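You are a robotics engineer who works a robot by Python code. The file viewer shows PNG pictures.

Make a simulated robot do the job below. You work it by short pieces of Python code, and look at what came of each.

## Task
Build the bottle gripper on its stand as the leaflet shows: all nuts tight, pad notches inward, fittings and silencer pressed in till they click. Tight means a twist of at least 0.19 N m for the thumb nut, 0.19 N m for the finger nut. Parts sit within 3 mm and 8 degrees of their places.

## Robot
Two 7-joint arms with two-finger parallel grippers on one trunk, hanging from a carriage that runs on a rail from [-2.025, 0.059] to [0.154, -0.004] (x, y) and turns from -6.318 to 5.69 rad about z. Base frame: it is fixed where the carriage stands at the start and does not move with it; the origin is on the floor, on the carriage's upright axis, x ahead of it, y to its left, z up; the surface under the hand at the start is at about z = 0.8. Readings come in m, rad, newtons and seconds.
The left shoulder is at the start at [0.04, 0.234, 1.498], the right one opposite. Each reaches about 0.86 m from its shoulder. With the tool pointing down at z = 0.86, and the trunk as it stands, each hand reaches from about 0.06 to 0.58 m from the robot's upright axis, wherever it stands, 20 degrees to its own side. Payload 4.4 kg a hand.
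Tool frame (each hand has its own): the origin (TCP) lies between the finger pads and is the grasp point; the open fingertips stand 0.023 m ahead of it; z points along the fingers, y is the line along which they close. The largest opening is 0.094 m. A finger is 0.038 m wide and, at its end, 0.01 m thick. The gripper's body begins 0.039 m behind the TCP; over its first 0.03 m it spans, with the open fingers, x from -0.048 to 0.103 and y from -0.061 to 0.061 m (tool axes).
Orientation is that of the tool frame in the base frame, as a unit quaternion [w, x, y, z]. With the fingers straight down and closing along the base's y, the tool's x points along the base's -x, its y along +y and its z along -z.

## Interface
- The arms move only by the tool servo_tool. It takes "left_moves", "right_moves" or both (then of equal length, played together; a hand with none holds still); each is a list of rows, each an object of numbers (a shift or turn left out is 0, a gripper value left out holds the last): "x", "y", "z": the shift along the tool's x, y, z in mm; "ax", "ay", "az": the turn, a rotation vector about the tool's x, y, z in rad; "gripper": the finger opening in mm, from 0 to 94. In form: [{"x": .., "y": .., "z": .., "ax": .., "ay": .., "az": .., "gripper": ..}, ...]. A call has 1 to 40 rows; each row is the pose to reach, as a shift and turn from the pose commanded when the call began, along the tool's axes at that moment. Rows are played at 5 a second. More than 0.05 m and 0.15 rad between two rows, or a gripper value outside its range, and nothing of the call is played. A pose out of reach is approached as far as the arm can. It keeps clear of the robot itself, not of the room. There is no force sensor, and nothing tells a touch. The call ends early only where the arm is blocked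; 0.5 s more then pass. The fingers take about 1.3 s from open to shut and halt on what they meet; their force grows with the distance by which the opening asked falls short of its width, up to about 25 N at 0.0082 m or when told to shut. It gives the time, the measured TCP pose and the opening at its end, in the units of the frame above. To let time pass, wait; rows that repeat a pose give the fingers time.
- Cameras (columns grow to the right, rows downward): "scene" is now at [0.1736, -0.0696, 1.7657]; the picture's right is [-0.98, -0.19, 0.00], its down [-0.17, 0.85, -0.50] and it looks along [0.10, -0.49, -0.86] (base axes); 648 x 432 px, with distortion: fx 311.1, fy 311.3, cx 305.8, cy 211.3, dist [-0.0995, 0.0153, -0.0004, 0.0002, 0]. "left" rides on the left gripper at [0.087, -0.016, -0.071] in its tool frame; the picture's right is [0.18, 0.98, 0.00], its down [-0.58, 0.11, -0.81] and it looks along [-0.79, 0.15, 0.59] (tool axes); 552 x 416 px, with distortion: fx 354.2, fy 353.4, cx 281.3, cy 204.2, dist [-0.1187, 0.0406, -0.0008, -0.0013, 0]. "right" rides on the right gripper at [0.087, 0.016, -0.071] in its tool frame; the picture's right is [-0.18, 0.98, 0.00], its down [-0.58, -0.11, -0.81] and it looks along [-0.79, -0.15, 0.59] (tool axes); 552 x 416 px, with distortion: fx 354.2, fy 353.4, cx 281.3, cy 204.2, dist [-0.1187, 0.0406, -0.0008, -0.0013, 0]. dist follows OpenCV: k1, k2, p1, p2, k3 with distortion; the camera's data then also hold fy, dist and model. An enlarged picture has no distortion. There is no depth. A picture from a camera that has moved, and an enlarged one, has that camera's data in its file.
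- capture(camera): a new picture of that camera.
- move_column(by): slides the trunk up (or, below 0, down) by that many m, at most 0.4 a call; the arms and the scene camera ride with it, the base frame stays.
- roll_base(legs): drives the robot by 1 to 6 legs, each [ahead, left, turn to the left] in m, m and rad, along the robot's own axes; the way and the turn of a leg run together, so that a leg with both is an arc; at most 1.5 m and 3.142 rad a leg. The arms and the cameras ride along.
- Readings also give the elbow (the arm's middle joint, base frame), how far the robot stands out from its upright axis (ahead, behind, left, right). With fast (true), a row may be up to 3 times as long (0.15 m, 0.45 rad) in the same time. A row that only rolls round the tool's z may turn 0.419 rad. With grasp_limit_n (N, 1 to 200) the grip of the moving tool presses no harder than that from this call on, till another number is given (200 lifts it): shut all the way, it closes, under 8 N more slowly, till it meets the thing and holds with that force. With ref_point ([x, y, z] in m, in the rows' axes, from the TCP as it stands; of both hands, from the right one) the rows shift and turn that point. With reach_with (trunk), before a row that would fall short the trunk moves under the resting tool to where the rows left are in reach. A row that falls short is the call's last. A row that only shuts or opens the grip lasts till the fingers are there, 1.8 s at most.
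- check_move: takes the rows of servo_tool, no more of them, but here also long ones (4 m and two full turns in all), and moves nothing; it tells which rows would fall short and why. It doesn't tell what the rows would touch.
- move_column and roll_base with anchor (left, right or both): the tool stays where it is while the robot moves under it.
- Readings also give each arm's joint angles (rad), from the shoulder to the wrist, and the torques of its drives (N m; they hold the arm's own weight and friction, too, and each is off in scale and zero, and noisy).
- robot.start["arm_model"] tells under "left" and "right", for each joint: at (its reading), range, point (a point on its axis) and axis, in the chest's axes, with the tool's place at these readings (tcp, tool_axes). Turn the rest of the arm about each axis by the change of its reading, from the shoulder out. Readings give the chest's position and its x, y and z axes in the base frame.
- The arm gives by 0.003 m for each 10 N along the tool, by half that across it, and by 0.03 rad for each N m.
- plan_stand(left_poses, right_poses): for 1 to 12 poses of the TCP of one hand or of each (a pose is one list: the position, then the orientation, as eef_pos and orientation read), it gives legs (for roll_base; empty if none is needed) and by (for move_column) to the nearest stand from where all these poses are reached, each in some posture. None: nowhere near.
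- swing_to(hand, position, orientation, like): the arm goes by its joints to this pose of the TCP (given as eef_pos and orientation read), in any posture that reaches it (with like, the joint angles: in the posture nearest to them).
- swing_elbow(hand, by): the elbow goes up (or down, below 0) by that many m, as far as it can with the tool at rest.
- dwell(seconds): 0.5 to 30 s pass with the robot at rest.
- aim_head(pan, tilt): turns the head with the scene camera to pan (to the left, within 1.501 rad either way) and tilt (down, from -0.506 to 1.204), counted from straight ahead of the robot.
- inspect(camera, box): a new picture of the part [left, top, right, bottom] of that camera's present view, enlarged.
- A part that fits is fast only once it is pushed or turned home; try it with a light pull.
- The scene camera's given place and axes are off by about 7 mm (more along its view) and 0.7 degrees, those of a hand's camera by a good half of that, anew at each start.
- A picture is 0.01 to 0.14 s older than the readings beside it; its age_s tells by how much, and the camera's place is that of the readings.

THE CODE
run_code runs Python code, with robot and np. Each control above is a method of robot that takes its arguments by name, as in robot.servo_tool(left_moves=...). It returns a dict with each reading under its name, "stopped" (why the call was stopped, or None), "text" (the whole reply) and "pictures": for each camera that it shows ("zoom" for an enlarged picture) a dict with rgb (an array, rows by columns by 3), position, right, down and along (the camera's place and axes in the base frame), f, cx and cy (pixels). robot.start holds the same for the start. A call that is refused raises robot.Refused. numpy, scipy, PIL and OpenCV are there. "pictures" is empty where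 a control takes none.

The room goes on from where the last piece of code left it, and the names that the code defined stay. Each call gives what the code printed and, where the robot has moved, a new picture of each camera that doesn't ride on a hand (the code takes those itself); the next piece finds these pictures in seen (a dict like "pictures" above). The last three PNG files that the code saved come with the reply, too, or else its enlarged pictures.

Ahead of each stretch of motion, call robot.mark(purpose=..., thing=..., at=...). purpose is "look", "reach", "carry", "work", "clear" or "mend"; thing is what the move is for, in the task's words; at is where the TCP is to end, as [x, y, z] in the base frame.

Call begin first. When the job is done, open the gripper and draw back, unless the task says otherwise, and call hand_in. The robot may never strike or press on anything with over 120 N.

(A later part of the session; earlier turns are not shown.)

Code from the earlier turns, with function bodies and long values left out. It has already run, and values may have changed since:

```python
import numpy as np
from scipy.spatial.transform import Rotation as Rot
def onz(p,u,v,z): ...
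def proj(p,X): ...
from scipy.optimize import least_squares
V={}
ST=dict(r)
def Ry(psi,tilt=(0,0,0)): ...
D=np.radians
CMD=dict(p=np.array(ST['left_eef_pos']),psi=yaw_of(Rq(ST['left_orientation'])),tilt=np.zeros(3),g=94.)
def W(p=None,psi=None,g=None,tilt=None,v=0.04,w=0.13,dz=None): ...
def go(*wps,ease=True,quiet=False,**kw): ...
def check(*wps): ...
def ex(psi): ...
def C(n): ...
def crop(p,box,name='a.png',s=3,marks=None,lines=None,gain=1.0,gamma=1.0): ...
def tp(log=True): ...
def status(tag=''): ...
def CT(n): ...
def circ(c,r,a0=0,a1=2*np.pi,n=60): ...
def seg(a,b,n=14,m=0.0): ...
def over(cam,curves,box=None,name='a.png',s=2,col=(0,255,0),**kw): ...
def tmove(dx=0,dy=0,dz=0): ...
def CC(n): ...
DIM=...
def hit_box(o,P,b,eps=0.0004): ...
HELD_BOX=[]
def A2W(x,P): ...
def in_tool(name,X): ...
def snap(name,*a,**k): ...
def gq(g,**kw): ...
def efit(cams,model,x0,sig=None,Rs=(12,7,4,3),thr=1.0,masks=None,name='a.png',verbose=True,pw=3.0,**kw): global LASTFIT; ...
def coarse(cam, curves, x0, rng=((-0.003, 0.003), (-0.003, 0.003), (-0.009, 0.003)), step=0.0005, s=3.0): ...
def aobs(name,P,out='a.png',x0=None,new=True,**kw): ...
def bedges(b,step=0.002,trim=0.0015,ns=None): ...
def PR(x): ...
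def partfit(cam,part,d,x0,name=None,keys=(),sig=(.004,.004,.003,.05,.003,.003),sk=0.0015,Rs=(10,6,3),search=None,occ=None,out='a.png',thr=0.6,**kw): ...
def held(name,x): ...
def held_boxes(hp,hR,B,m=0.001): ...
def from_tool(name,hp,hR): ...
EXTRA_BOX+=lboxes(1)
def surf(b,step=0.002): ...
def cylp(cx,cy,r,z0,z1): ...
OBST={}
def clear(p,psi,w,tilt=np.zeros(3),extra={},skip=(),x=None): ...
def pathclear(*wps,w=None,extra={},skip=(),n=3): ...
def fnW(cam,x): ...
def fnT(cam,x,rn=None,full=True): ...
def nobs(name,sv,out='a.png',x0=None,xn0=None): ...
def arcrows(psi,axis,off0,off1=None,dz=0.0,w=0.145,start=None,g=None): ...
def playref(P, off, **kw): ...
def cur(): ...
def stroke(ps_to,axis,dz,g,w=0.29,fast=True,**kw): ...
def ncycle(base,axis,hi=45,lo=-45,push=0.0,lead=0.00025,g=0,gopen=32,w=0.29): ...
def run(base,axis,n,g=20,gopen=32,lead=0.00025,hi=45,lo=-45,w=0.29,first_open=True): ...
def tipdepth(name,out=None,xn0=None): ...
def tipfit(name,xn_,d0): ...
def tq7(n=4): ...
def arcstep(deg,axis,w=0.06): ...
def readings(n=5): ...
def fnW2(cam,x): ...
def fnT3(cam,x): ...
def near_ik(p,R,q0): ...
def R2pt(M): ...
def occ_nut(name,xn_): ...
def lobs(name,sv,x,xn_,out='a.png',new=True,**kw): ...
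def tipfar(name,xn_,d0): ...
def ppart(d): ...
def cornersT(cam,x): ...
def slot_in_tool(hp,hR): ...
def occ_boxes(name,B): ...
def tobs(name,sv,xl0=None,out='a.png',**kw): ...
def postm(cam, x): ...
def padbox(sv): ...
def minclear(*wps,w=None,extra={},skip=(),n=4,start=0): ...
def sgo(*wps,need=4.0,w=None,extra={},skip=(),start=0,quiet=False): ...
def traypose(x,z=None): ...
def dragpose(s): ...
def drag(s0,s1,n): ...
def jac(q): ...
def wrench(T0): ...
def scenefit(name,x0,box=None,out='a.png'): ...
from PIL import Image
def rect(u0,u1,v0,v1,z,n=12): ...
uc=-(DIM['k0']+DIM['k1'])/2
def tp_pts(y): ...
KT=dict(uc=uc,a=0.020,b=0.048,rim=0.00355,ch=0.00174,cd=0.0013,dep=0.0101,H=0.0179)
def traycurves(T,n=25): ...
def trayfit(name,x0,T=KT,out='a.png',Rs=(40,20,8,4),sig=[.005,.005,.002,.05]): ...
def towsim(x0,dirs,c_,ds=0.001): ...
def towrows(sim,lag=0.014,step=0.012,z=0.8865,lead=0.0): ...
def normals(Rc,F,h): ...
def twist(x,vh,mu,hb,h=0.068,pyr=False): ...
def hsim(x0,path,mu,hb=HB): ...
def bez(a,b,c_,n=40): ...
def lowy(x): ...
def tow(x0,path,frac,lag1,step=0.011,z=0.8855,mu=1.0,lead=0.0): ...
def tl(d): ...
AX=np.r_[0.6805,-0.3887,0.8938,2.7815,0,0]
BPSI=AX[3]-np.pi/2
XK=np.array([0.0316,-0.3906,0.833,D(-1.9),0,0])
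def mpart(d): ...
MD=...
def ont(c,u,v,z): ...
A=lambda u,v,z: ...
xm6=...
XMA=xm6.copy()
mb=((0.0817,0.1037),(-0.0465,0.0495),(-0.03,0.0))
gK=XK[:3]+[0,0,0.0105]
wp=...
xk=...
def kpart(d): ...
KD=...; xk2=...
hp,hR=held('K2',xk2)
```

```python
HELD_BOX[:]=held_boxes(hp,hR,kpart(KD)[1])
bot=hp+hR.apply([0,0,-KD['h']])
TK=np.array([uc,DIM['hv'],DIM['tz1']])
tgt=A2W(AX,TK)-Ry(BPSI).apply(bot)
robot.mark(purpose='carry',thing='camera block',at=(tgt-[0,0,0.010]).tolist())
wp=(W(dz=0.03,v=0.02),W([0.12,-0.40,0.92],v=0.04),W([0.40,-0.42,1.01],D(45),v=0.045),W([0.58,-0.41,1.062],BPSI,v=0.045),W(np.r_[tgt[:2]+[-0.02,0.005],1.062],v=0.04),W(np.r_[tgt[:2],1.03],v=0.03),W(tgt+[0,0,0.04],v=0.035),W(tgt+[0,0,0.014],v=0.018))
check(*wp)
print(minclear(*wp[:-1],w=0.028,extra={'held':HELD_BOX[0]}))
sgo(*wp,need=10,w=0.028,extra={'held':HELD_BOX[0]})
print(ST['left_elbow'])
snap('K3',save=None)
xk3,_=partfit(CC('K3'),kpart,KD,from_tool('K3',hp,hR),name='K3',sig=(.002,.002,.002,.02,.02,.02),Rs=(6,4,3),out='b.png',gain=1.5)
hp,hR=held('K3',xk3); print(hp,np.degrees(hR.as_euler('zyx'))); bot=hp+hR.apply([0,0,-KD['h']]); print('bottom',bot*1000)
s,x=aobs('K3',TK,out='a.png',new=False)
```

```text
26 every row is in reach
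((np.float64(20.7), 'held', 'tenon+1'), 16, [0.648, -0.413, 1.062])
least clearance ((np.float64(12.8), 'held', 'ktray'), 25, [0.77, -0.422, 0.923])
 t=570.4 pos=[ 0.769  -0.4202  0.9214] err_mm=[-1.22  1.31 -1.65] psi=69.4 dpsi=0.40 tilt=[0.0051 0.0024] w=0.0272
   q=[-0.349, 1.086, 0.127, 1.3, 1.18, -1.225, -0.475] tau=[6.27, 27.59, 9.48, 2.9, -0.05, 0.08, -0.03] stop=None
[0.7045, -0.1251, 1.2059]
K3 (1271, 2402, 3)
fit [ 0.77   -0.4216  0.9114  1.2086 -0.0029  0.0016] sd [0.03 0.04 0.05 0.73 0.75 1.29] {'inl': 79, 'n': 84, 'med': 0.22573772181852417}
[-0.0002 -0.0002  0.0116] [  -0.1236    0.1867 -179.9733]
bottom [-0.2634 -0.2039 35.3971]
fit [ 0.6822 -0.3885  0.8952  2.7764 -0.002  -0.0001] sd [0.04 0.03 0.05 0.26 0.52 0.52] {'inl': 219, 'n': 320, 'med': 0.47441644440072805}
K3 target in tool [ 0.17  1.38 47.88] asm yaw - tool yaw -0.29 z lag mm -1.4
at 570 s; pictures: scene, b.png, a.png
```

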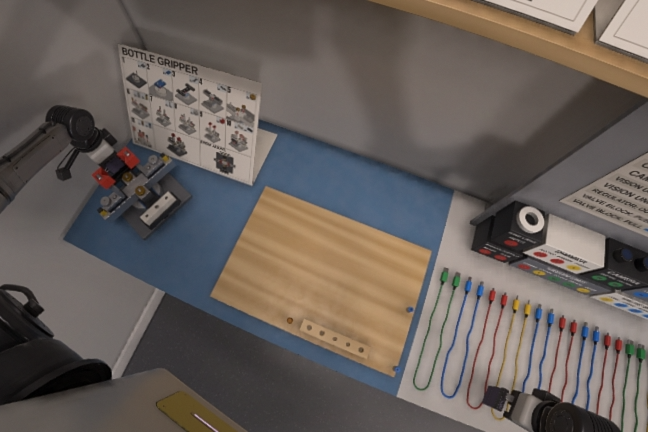

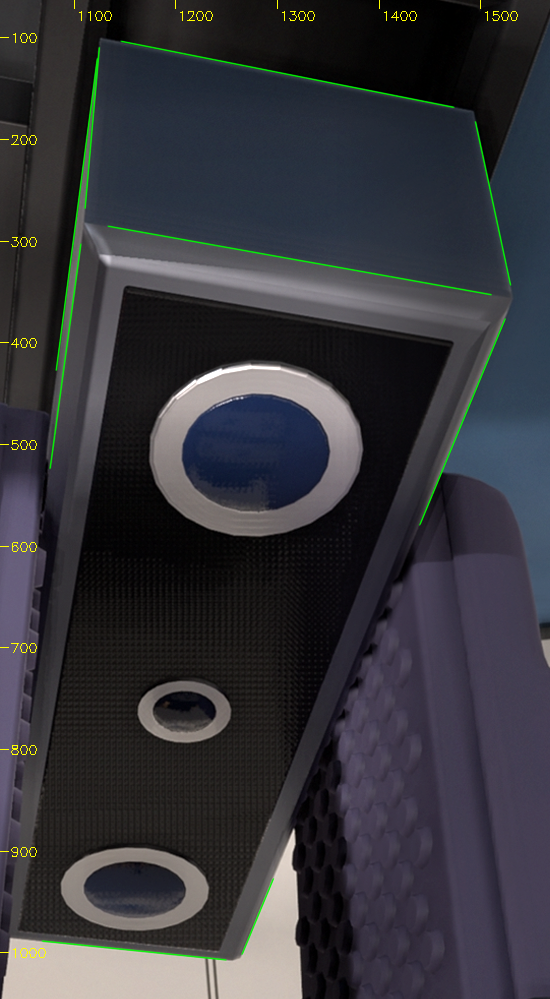

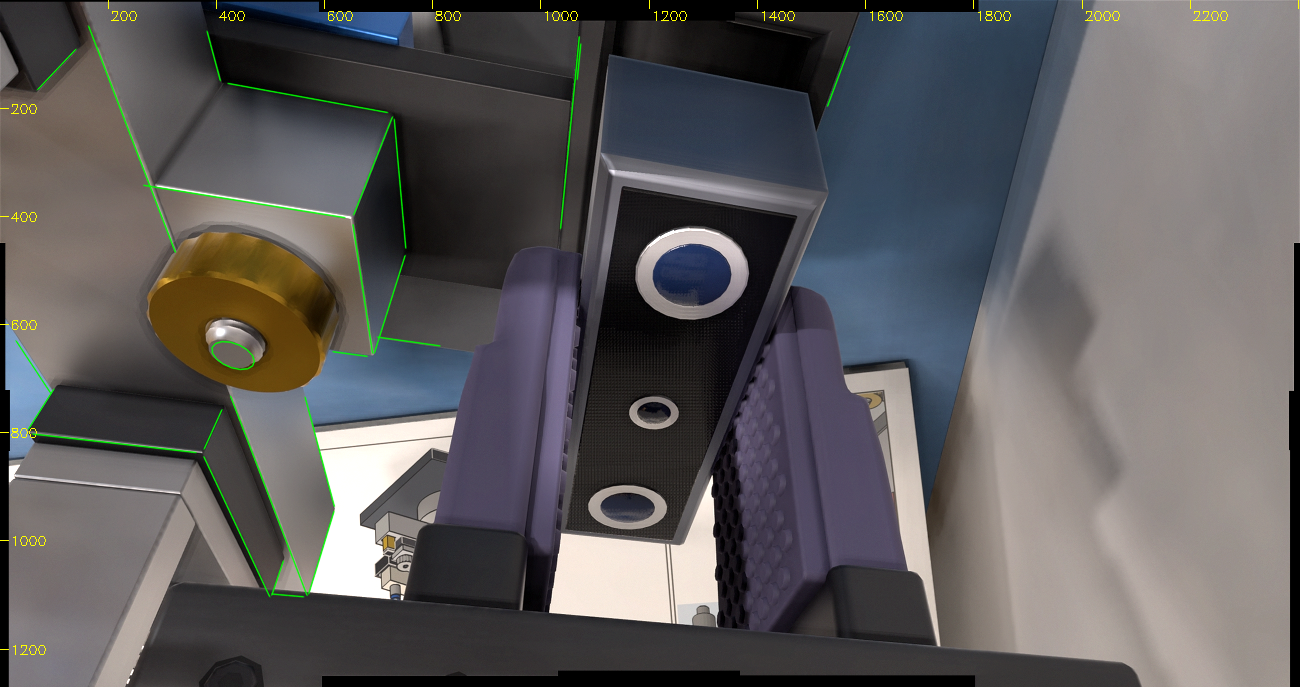

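```python
ct=CT('K3')
over(CC('K3'),[A2W(x,e) for e in traycurves(KT)],box=[1020,10,1640,300],s=2.1,name='a.png',gain=3,gamma=0.8)
crop(ct,[1400,10,1620,200],'b.png',5,gain=3,gamma=0.8);
```

```text
at 570 s; pictures: a.png, b.png
```

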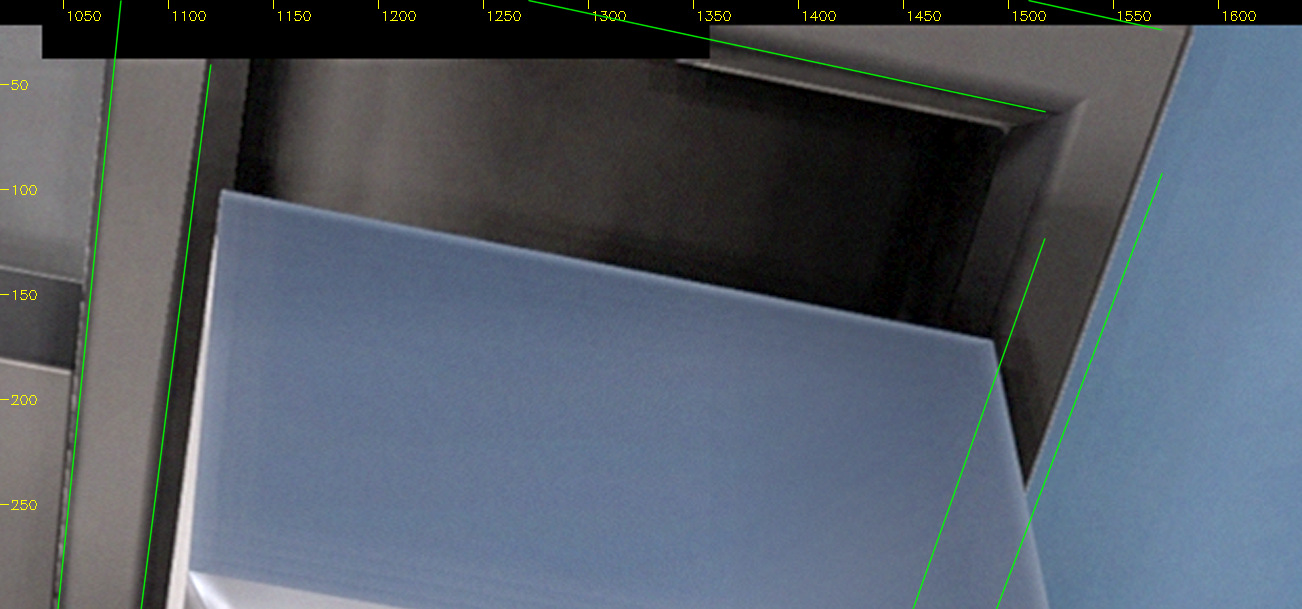

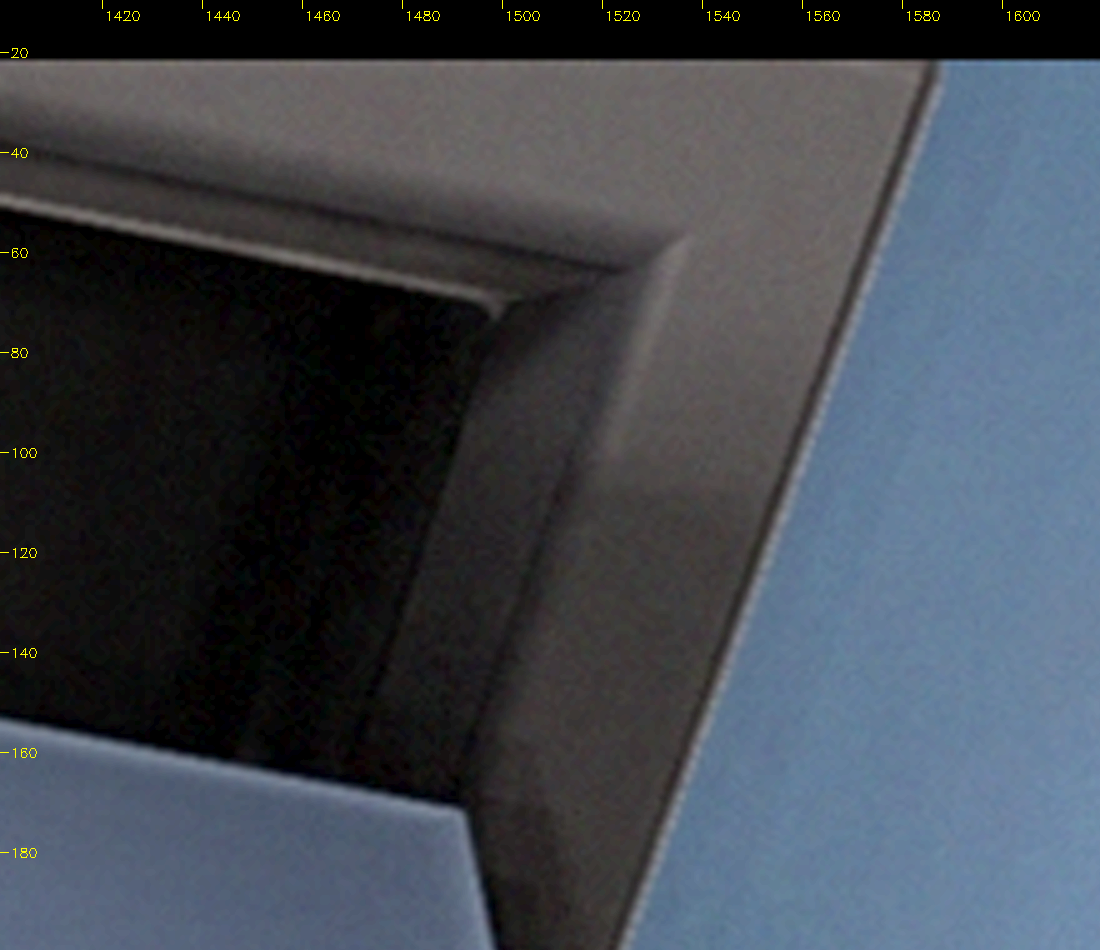

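```python
go(W(tmove(0.0004,0.0010,0.0105),v=0.005))
s,x=aobs('K4',TK,out=None,x0=x)
over(CC('K4'),[A2W(x,e) for e in traycurves(KT)],box=[1020,10,1640,300],s=2.1,name='a.png',gain=3,gamma=0.8);
```

```text
t=571.4 pos=[ 0.7716 -0.4211  0.9137] err_mm=[0.28 0.39 1.15] psi=69.4 dpsi=0.34 tilt=[0.0036 0.0003] w=0.0272
   q=[-0.319, 1.072, 0.101, 1.269, 1.169, -1.213, -0.494] tau=[6.57, 28.76, 9.89, 2.73, 0.15, 0.07, -0.11] stop=None
K4 (1271, 2402, 3)
fit [ 0.6818 -0.3883  0.8946  2.7763 -0.0037 -0.0001] sd [0.03 0.03 0.04 0.27 0.49 0.5 ] {'inl': 191, 'n': 274, 'med': 0.34689150001883573}
K4 target in tool [-0.24 -0.07 37.99] asm yaw - tool yaw -0.3 z lag mm -0.8
at 571 s; pictures: scene, a.png
```

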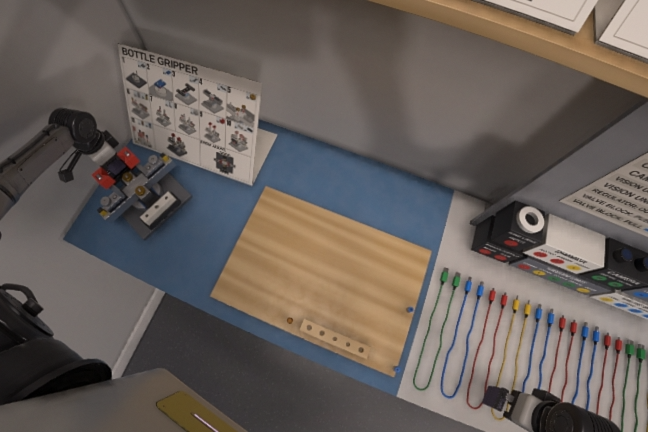

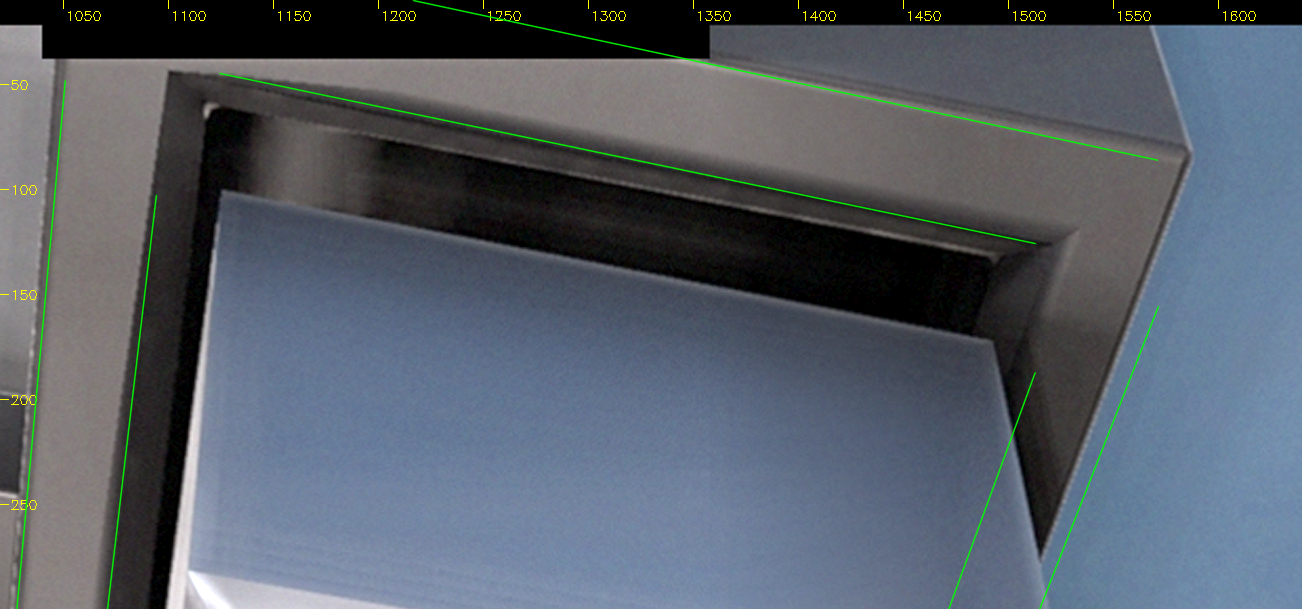

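```python
robot.mark(purpose='work',thing='camera block',at=(CMD['p']-[0,0,0.0125]).tolist())
go(W(tmove(0,-0.0002,0.0165),v=0.004))
s,x=aobs('K5',TK,out=None,x0=x)
over(CC('K5'),[A2W(x,e) for e in traycurves(KT)],box=[900,10,1750,1100],s=0.95,name='a.png',gain=2,gamma=0.8);
```

```text
t=572.6 pos=[ 0.7714 -0.4206  0.901 ] err_mm=[0.35 0.8  4.98] psi=69.4 dpsi=0.69 tilt=[0.0017 0.005 ] w=0.0272
   q=[-0.284, 1.051, 0.077, 1.23, 1.159, -1.201, -0.513] tau=[4.55, 22.98, 6.55, -0.71, -0.94, 1.06, -0.28] stop=None
K5 (1271, 2402, 3)
fit [ 0.6807 -0.3881  0.8892  2.7737 -0.0047 -0.0027] sd [0.02 0.02 0.03 0.3  0.5  0.47] {'inl': 188, 'n': 247, 'med': 0.6706074645395333}
K5 target in tool [-0.68 -0.9  26.58] asm yaw - tool yaw -0.45 z lag mm 4.6
at 573 s; pictures: scene, a.png
```

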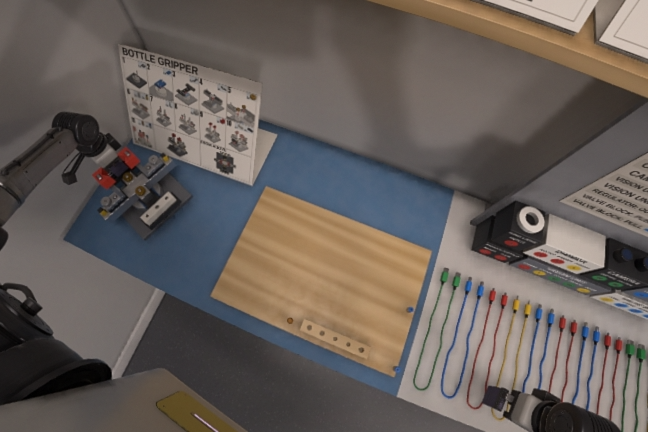

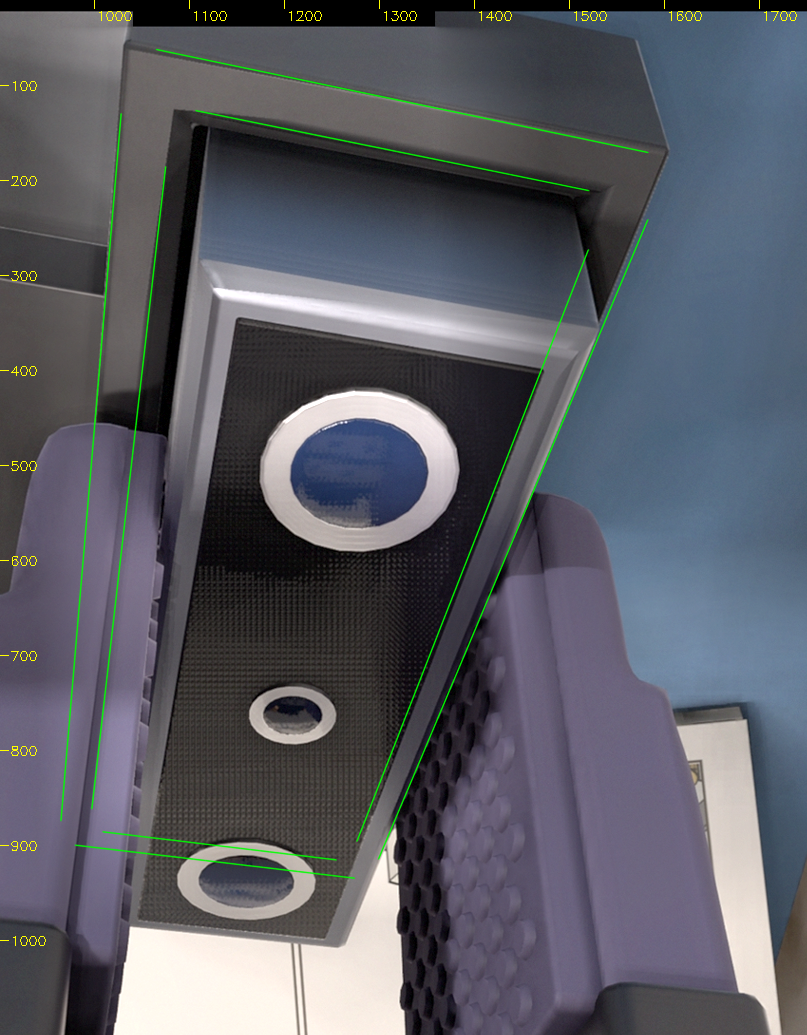

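```python
kb=((-0.1095,-0.0815),(-0.043,0.041),(-0.03,-0.003))
OBST['kblock']=surf(kb); EXTRA_BOX.append(kb); HELD_BOX[:]=[]
snap('SM',[255,255,430,385],6,'scene',save=None); c=C('SM')
ims=[crop(c,b,None,6,gain=1.3) for b in ([180,350,280,450],[910,290,1010,390],[840,660,940,760])]
Image.fromarray(np.hstack(ims)).save('a.png')
crop('B4',[1500,420,1900,900],'b.png',2.2,gain=1.3)
crop('M3',[2050,850,2402,1271],'c.png',2.4,gain=1.3);
```

```text
SM (831, 1122, 3)
at 573 s; pictures: a.png, b.png, c.png
```

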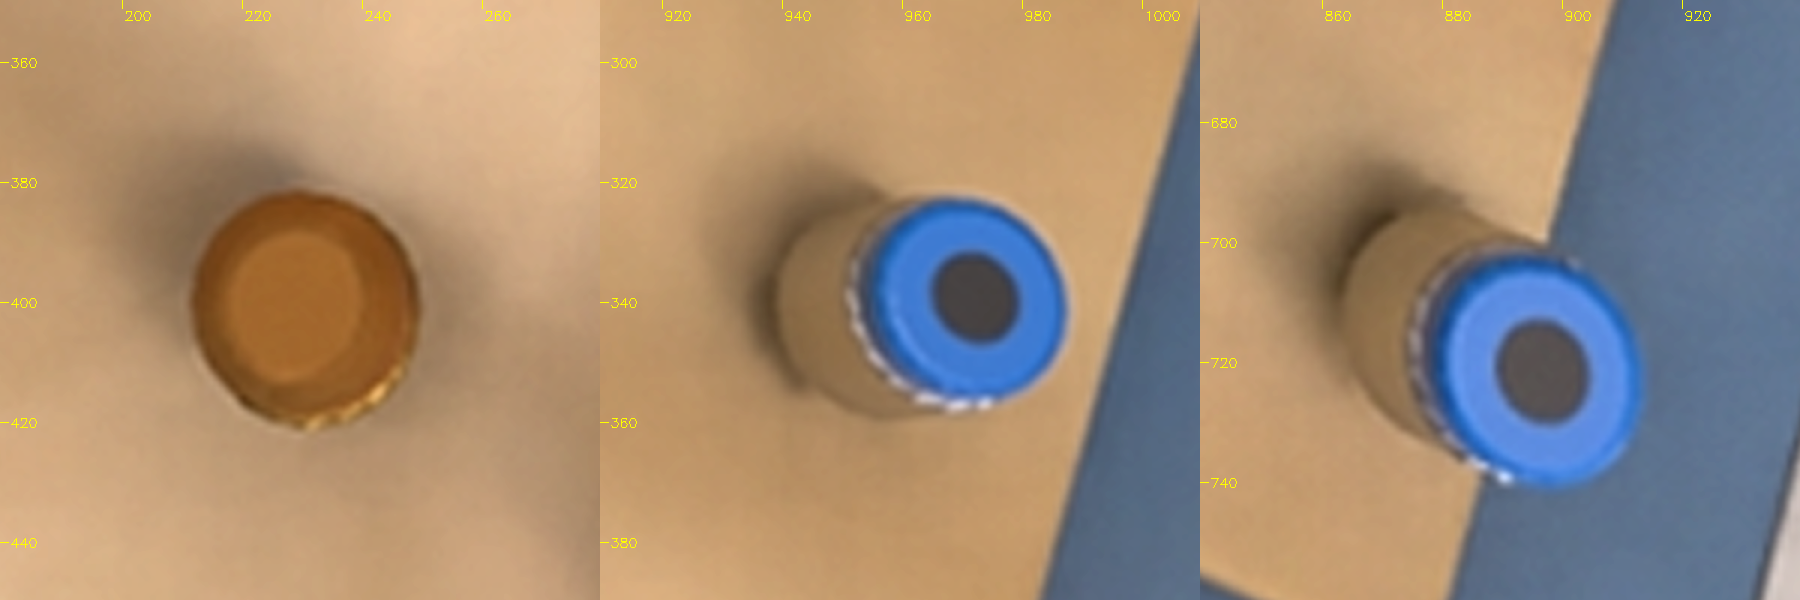

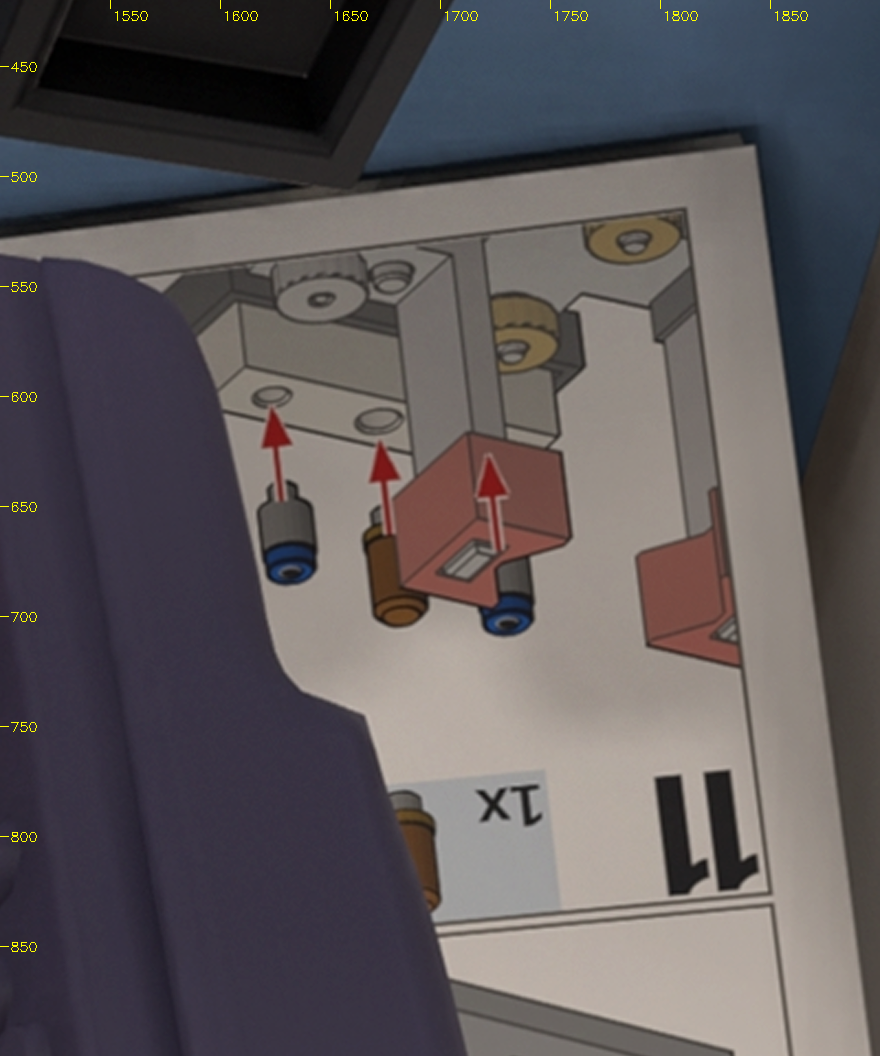

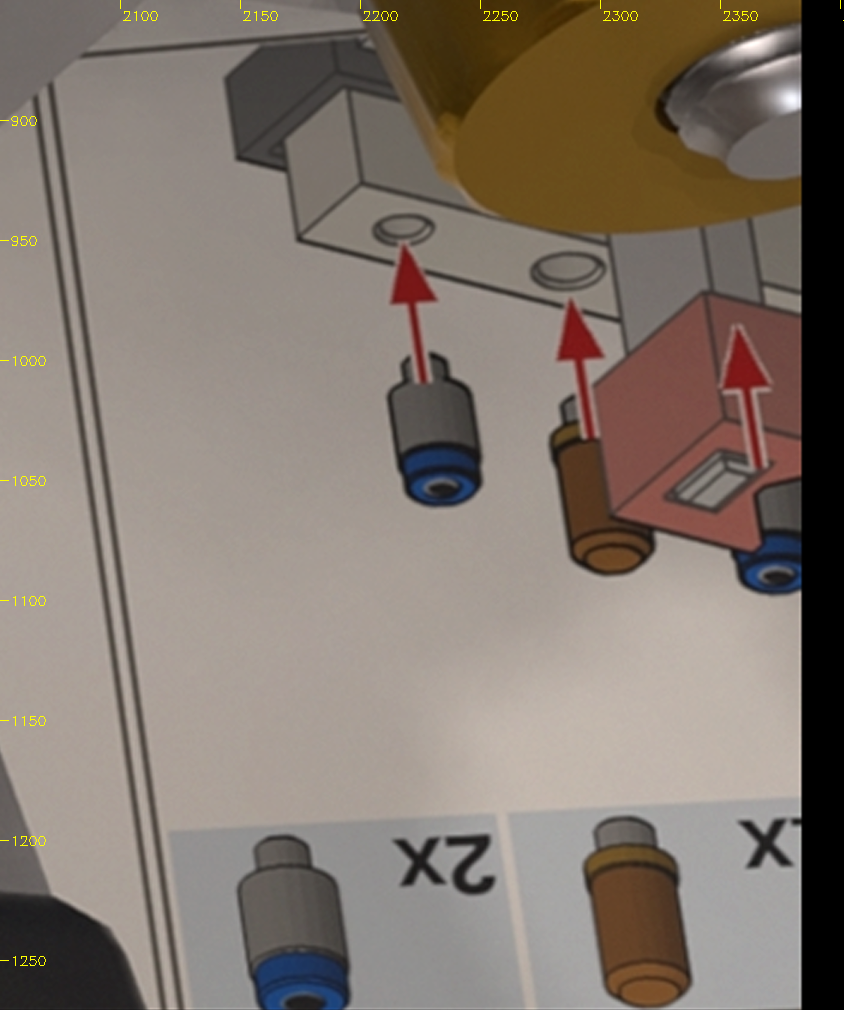

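```python
PS=onz(c,229,400.5,0.845); PF1=onz(c,971.5,339.5,0.84); PF2=onz(c,896.5,721.5,0.84); print(PS,PF1,PF2)
print(np.linalg.norm(onz(c,211.5,400,0.84)-onz(c,249.5,400,0.84)))
robot.mark(purpose='clear',thing='camera block',at=np.r_[CMD['p'][:2],1.05].tolist())
go(W(np.r_[CMD['p'][:2],0.9005],v=0.004),quiet=True)
gq(44)
up=(W(np.r_[CMD['p'][:2],0.925],v=0.018),W(np.r_[CMD['p'][:2],1.05],v=0.04))
wp=(W([0.70,-0.41,1.058],v=0.04,g=34),W([0.56,-0.40,1.052],v=0.045),W([0.32,-0.34,0.94],v=0.045),W([PS[0]+0.012,PS[1]-0.02,0.90],v=0.04),W([PS[0],PS[1],0.888],v=0.02))
check(*up,*wp)
sgo(*up,need=5,quiet=True)
robot.mark(purpose='reach',thing='silencer',at=[PS[0],PS[1],0.85])
sgo(*wp,need=15)
snap('N1',save=None)
uv=proj(CC('N1'),PS)[0]; crop('N1',[uv[0]-200,uv[1]-330,uv[0]+200,uv[1]+120],'a.png',2.4,gain=1.3)
scenefit('S10',AX,out='b.png')
```

```text
[ 0.1736 -0.2261  0.845 ] [-0.096  -0.3543  0.84  ] [-0.1028 -0.2104  0.84  ]
0.015043351762722425
23 every row is in reach
least clearance ((np.float64(6.0), 'tip-1', 'ktray'), 0, [0.771, -0.421, 0.903])
least clearance ((np.float64(27.5), 'tip+1', 'tenon+1'), 3, [0.637, -0.405, 1.055])
 t=579.8 pos=[ 0.1723 -0.2279  0.89  ] err_mm=[-1.26 -1.82  2.02] psi=69.4 dpsi=0.22 tilt=[-0.0018  0.0025] w=0.0339
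   q=[-0.056, 0.353, -0.946, 2.093, 0.159, -1.766, 0.852] tau=[5.13, 0.53, 1.66, 9.22, 0.13, 0.07, -0.08] stop=None
N1 (1271, 2402, 3)
S10 (922, 996, 3)
fit [ 0.6815 -0.3887  2.7823] sd [0.03 0.03 0.43] {'inl': 787, 'n': 935, 'med': 0.49920572870279617}
stand [ 0.6815 -0.3887] 159.4
at 580 s; pictures: scene, a.png, b.png
```

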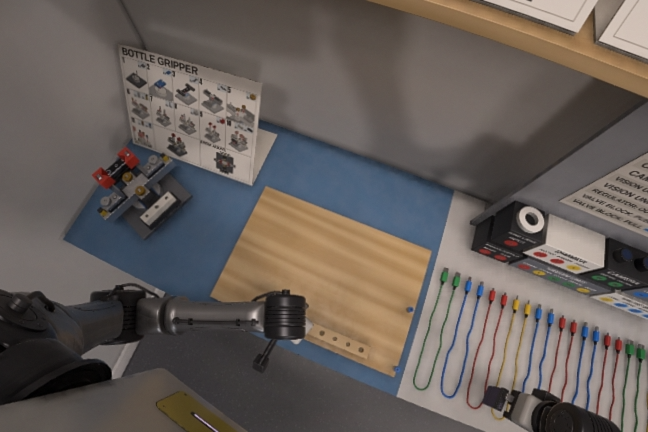

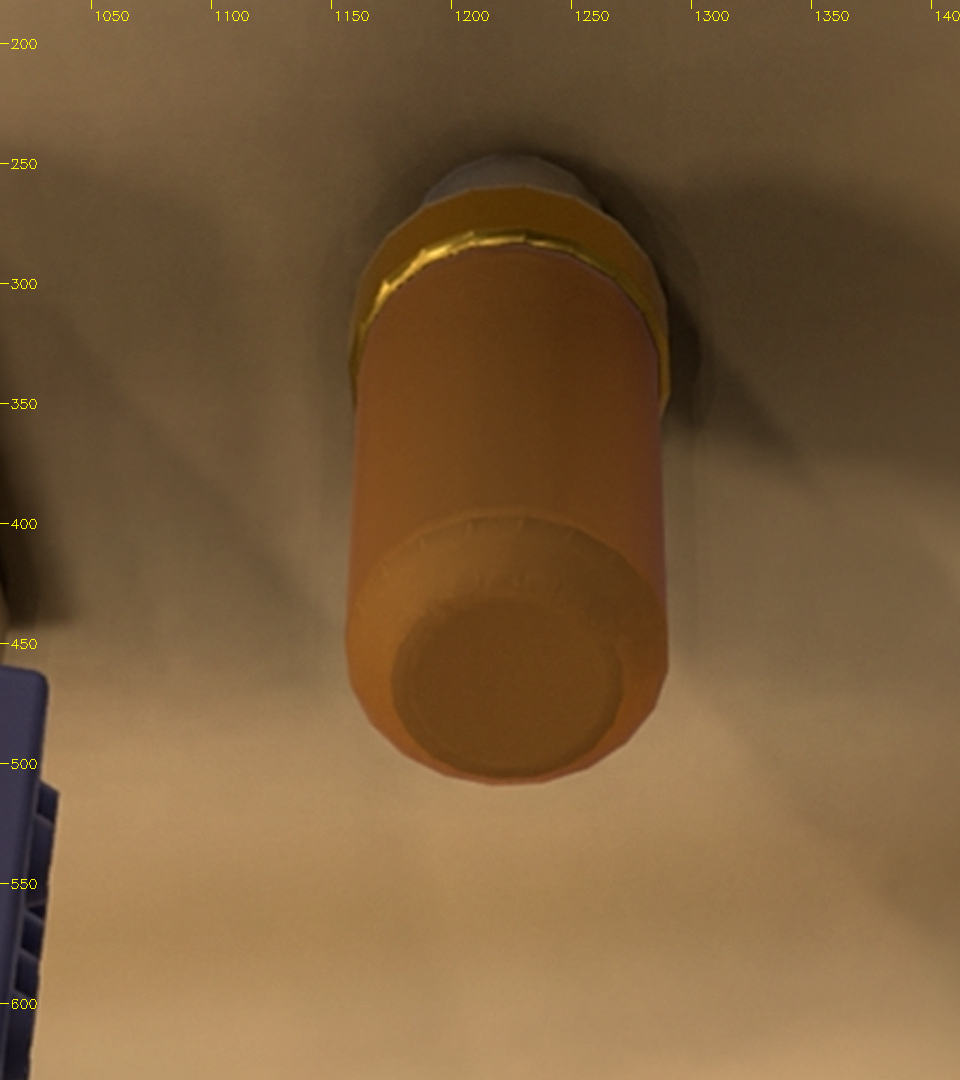

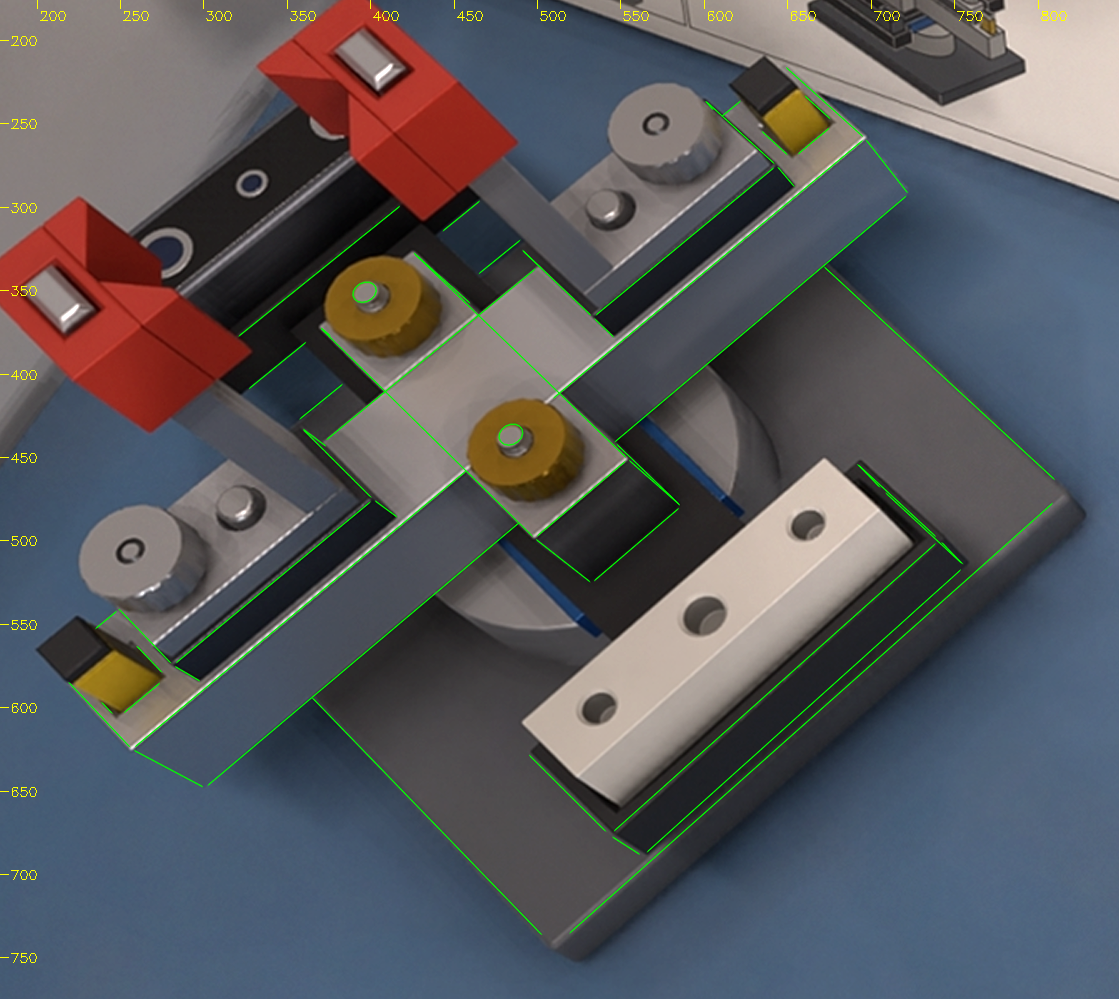

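```python
def revm(cam,x,rings,sils):
    # x: origin (stem's end), two tilts; rings (r,z,span); sils (r,z0,z1)
    R=Rot.from_rotvec([x[3],x[4],0]); o=R.inv().apply(cam['position']-x[:3]); a=np.arctan2(o[1],o[0]); L=np.hypot(o[0],o[1]); out=[]
    for r,z,sp in rings: out.append(circ([0,0,z],r,a-sp,a+sp,int(12+8*sp)))
    for r,z0,z1 in sils:
        b=np.arccos(r/L)
        for s in (1,-1): q=r*np.array([np.cos(a+s*b),np.sin(a+s*b)]); out.append(seg([*q,z0],[*q,z1],14))
    return [R.apply(k)+x[:3] for k in out]
def silm(cam,y):
    rs,rc,rb,rt,z0,z1,z2,z3=y[5:13]
    return revm(cam,y,[(rs,0.0005,0.7),(rc,z0,1.2),(rc,z1,1.0),(rb,z2,3.1),(rt,z3,3.1)],[(rb,z1+0.006,z2-0.001)])
c=C('N1')
y0=np.array([PS[0],PS[1],0.808,0,0,0.0047,0.0075,0.007,0.005,0.008,0.012,0.034,0.037])
UVs=[(1226,246),(1224,259),(1223,277),(1222,395),(1223,431),(1222,506),(1176,468),(1272,468),(1157,445),(1291,455),(1157,330),(1291,335)]
def kp(y):
    a=np.arctan2(*(c['position']-y[:3])[1::-1]); e=np.array([np.cos(a),np.sin(a),0]); n=np.array([-e[1],e[0],0]); Z=np.array([0,0,1.]); rs,rc,rb,rt,z0,z1,z2,z3=y[5:13]
    return y[:3]+np.array([rs*e+0.0005*Z,rc*e+z0*Z,rc*e+z1*Z,rb*e+z2*Z,rt*e+z3*Z,-rt*e+z3*Z,rt*n+z3*Z,-rt*n+z3*Z,rb*n+z2*Z,-rb*n+z2*Z,rc*n+(z0+z1)/2*Z,-rc*n+(z0+z1)/2*Z])
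print(proj(c,kp(y0)).round(0))
sg=np.array([.003,.003,.0002,1e-4,1e-4,.0003,.001,.001,.001,.005,.005,.01,.01])
Wt=np.array([[.1,1]]*6+[[1,.1]]*6)
s=least_squares(lambda y:np.r_[((proj(c,kp(y))-UVs)*Wt).ravel(),(y-y0)/sg],y0,x_scale=0.001); print((s.x*1000).round(2))
ys=efit(c,silm,s.x,sig=sg,Rs=(5,3,2),thr=0.3,name='a.png',gain=1.4)
```

```text
[[1225.  240.]
 [1225.  253.]
 [1224.  274.]
 [1223.  405.]
 [1223.  441.]
 [1222.  523.]
 [1173.  483.]
 [1273.  483.]
 [1154.  463.]
 [1292.  465.]
 [1157.  327.]
 [1291.  328.]]
[ 173.54 -226.77  808.     -0.     -0.      4.69    7.51    6.91    4.79    8.01   11.5    31.4    34.06]
fit [ 0.1734 -0.2268  0.808   0.      0.      0.0047  0.0076  0.0069  0.005   0.0084  0.0123  0.0316  0.0337] sd [0.02 0.11 0.07 0.03 0.03 0.1  0.09 0.02 0.02 0.26 0.24 0.15 0.15] {'inl': 145, 'n': 158, 'med': 0.23722091871128057}
at 580 s; pictures: a.png
```

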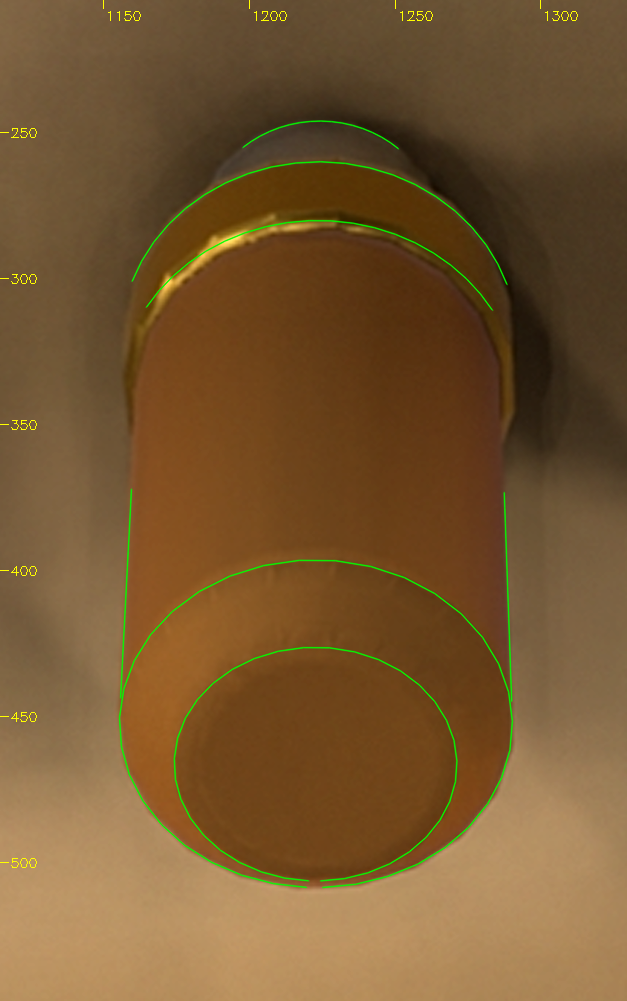

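```python
SD=ys[5:13].copy(); SD[:]=[0.0047,0.0075,0.007,0.005,0.008,0.012,0.0318,0.034]
def rfit(name,model,dims,x0,sig=(.003,.003,.003,1e-4,1e-4),out='a.png',Rs=(8,5,3),rng=((-.003,.003),(-.003,.003),(-.002,.002)),gain=1.4):
    c=CC(name); m=lambda c,y:model(c,np.r_[y,dims]); y=np.array(x0,float)
    if rng is not None: y[:3]+=coarse(c,m(c,y),y,rng=rng)
    y=efit(c,m,y,sig=sig,Rs=Rs,thr=0.3,name=out,gain=gain); print(name,'in tool',(in_tool(name,y[:3])*1000).round(2),'tilt',np.degrees(y[3:5]).round(2)); return y
d=ys[:3]-tp()[0]
go(W(CMD['p']+[d[0],d[1],-0.030],v=0.015))
snap('N2',save=None)
y=rfit('N2',silm,SD,np.r_[ys[:3]+CMD['p']-tp()[0],0,0])
```

```text
t=580.8 pos=[ 0.1739 -0.2264  0.8584] err_mm=[-0.83 -1.46  0.39] psi=69.4 dpsi=0.09 tilt=[-0.0004  0.0016] w=0.0339
   q=[-0.07, 0.358, -0.949, 2.009, 0.148, -1.672, 0.84] tau=[4.83, 0.12, 1.48, 9.21, 0.01, 0.1, -0.06] stop=None
N2 (1271, 2402, 3)
fit [ 0.1733 -0.2256  0.8054 -0.     -0.    ] sd [0.02 0.09 0.11 0.03 0.03] {'inl': 137, 'n': 158, 'med': 0.4479365462839672}
N2 in tool [-1.08 -1.13 52.64] tilt [-0. -0.]
at 581 s; pictures: scene, a.png
```

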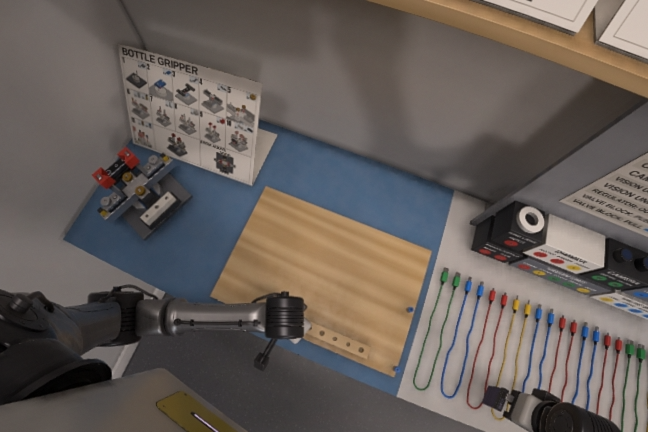

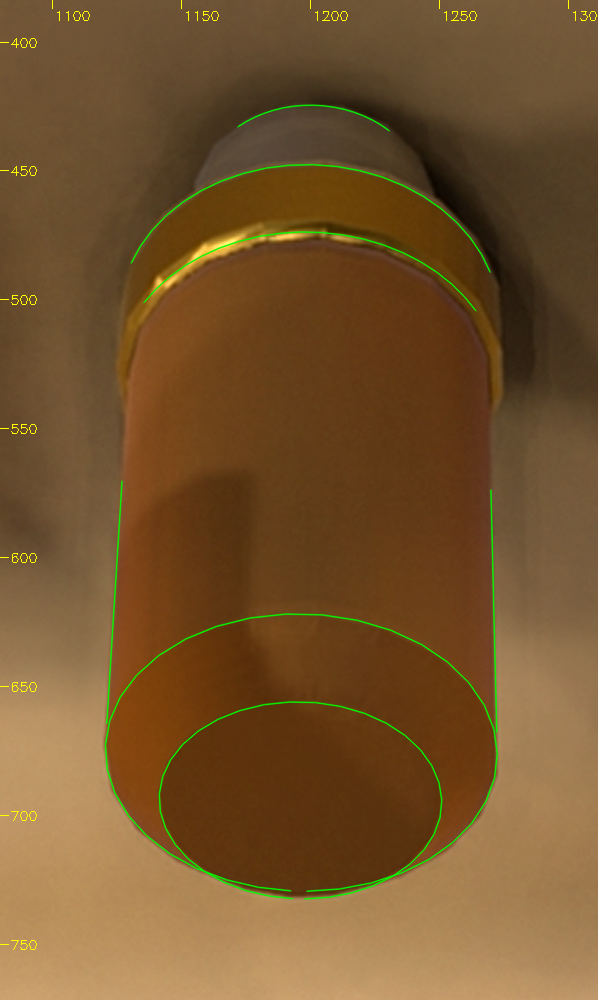

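```python
SD=ys[5:13].copy()
go(W(tmove(0,-0.0009,0.0124),v=0.008))
gq(0); status()
snap('N3',save=None)
y=rfit('N3',silm,SD,np.r_[CMD['p']+[0,0,-0.038],0,0],sig=(.003,.003,.001,.02,.02))
```

```text
t=581.5 pos=[ 0.1728 -0.2271  0.8471] err_mm=[-1.07 -2.5   1.49] psi=69.4 dpsi=0.20 tilt=[-0.0003  0.0023] w=0.0339
   q=[-0.072, 0.353, -0.953, 1.969, 0.143, -1.635, 0.836] tau=[5.49, -0.81, 1.66, 9.07, 0.02, 0.06, -0.08] stop=None
 t=582.5 pos=[ 0.1727 -0.2271  0.8472] err_mm=[-1.18 -2.51  1.6 ] psi=69.4 dpsi=0.20 tilt=[-0.0005  0.0025] w=0.0125
   q=[-0.072, 0.353, -0.953, 1.969, 0.143, -1.635, 0.836] tau=[4.95, 0.07, 1.76, 9.28, 0.1, 0.06, -0.06] stop=None
N3 (1271, 2402, 3)
fit [ 0.1741 -0.2239  0.8072 -0.0099 -0.0073] sd [0.05 0.11 0.14 2.   1.93] {'inl': 107, 'n': 158, 'med': 0.8587664591324742}
N3 in tool [ 0.76 -0.05 38.38] tilt [-0.57 -0.42]
at 583 s; pictures: scene, a.png
```

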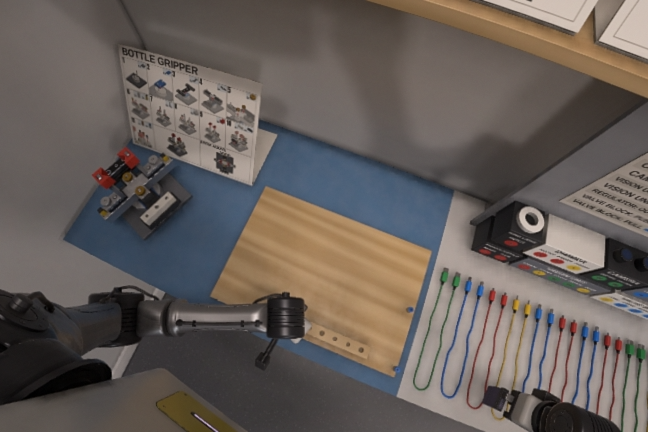

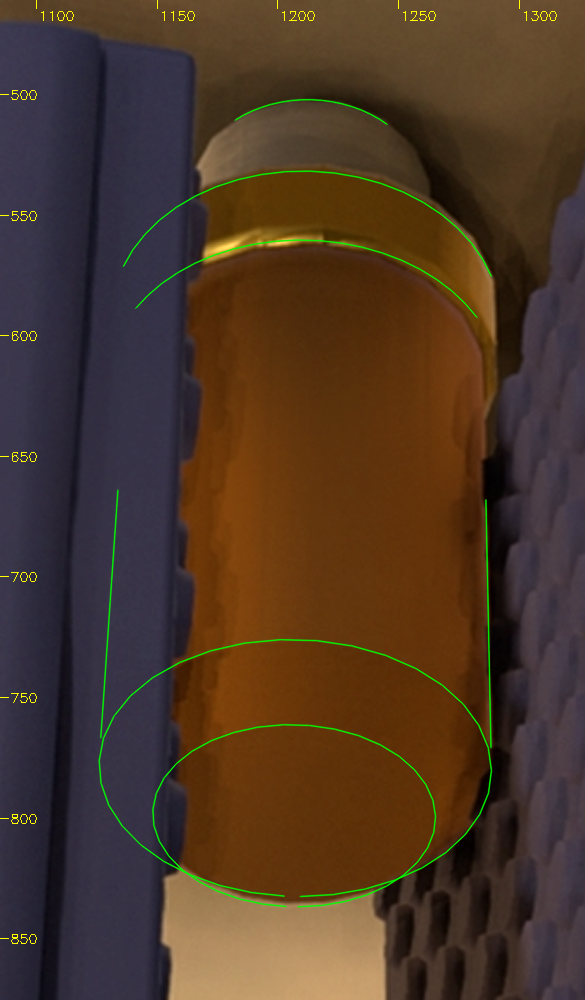

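```python
STEM=np.array([0.0002,0,0.0392])
HELD_BOX[:]=[((-0.0075,0.008),(-0.008,0.008),(0.004,0.040))]
HM=lambda k:np.r_[XMA[:2]+k*0.033*ex(XMA[3])[:2],XMA[2]]
tgt=HM(0)-Ry(BPSI).apply(STEM)+[0.0005,0.0012,0]
robot.mark(purpose='carry',thing='silencer',at=(tgt-[0,0,0.008]).tolist())
wp=(W(dz=0.035,v=0.02),W([0.30,-0.32,0.925],v=0.045),W([0.52,-0.355,0.96],v=0.045),W(tgt+[-0.012,0,0.022],v=0.035),W(tgt+[0,0,0.010],v=0.012))
check(*wp)
sgo(*wp,need=8,w=0.013,extra={'held':HELD_BOX[0]})
snap('N4',save=None)
def holeocc(name):
    p=V[name]; Rt=Ry(float(p['cmd']['psi']),p['cmd']['tilt']); ot=CT(name)['position']
    def f(cam,Pw):
        Pt=Rt.inv().apply(Pw-p['cmd']['p']); o=np.zeros(len(Pt),bool)
        for b in p['hb']: o|=hit_box(ot,Pt,b,0)
        return o
    return f
def mpartT(d):
    b=((-d['l'],d['l']),(-d['w'],d['w']),(-0.019,0)); cs=[e for e in bedges(b,ns=(32,10,8)) if e[:,2].max()>-0.018]
    for k,r in ((-1,d['r1']),(0,d['r0']),(1,d['r1'])): cs.append(circ([k*d['p'],0,0],r,n=30))
    return cs,[b],[]
def mobs(name,k,x0=None,out='a.png',new=True):
    if new: snap(name,save=None)
    x0=np.r_[XMA[:3]+CMD['p']-tp()[0],XMA[3],0,0] if x0 is None else x0
    x,_=partfit(CC(name),mpartT,MD,x0,name=name,sig=(.003,.003,.002,.02,.004,.004),Rs=(10,6,4,3),search=((-.003,.003),(-.003,.003),(-.002,.002)),occ=holeocc(name),out=out,gain=1.1)
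    h=in_tool(name,x[:3]+PR(x).apply([k*0.033,0,0])); print(name,'hole in tool',(h*1000).round(2)); return h,x
h,xm=mobs('N4',0,new=False)
def sview(name,P,out='b.png',r=14,s=6):
    q=proj(robot.capture(camera='scene')['pictures']['scene'],P)[0]
    snap(name,[int(q[0]-32),int(q[1]-28),int(q[0]+32),int(q[1]+28)],6,'scene',save=None); uv=proj(C(name),P)[0]
    crop(name,[uv[0]-r*6,uv[1]-r*6,uv[0]+r*6,uv[1]+r*6],out,s,gain=1.5)
sview('S11',HM(0))
```

```text
15 every row is in reach
least clearance ((np.float64(9.8), 'held', 'manifold'), 14, [0.593, -0.358, 0.944])
 t=585.9 pos=[ 0.5935 -0.3575  0.9445] err_mm=[0.35 0.11 0.86] psi=69.4 dpsi=0.21 tilt=[-0.      0.0028] w=0.0125
   q=[-0.702, 1.382, -0.038, 1.965, 1.079, -0.965, 0.321] tau=[5.54, 18.59, 8.49, 3.35, -0.02, 0.03, -0.01] stop=None
N4 (1271, 2402, 3)
fit [ 0.592  -0.3544  0.8956  1.2155  0.0003 -0.0003] sd [0.04 0.11 0.18 1.43 1.31 1.32] {'inl': 46, 'n': 76, 'med': 0.4853572559221557}
N4 hole in tool [ 2.61 -2.22 48.06]
S11 (433, 644, 3)
at 586 s; pictures: scene, a.png, b.png
```

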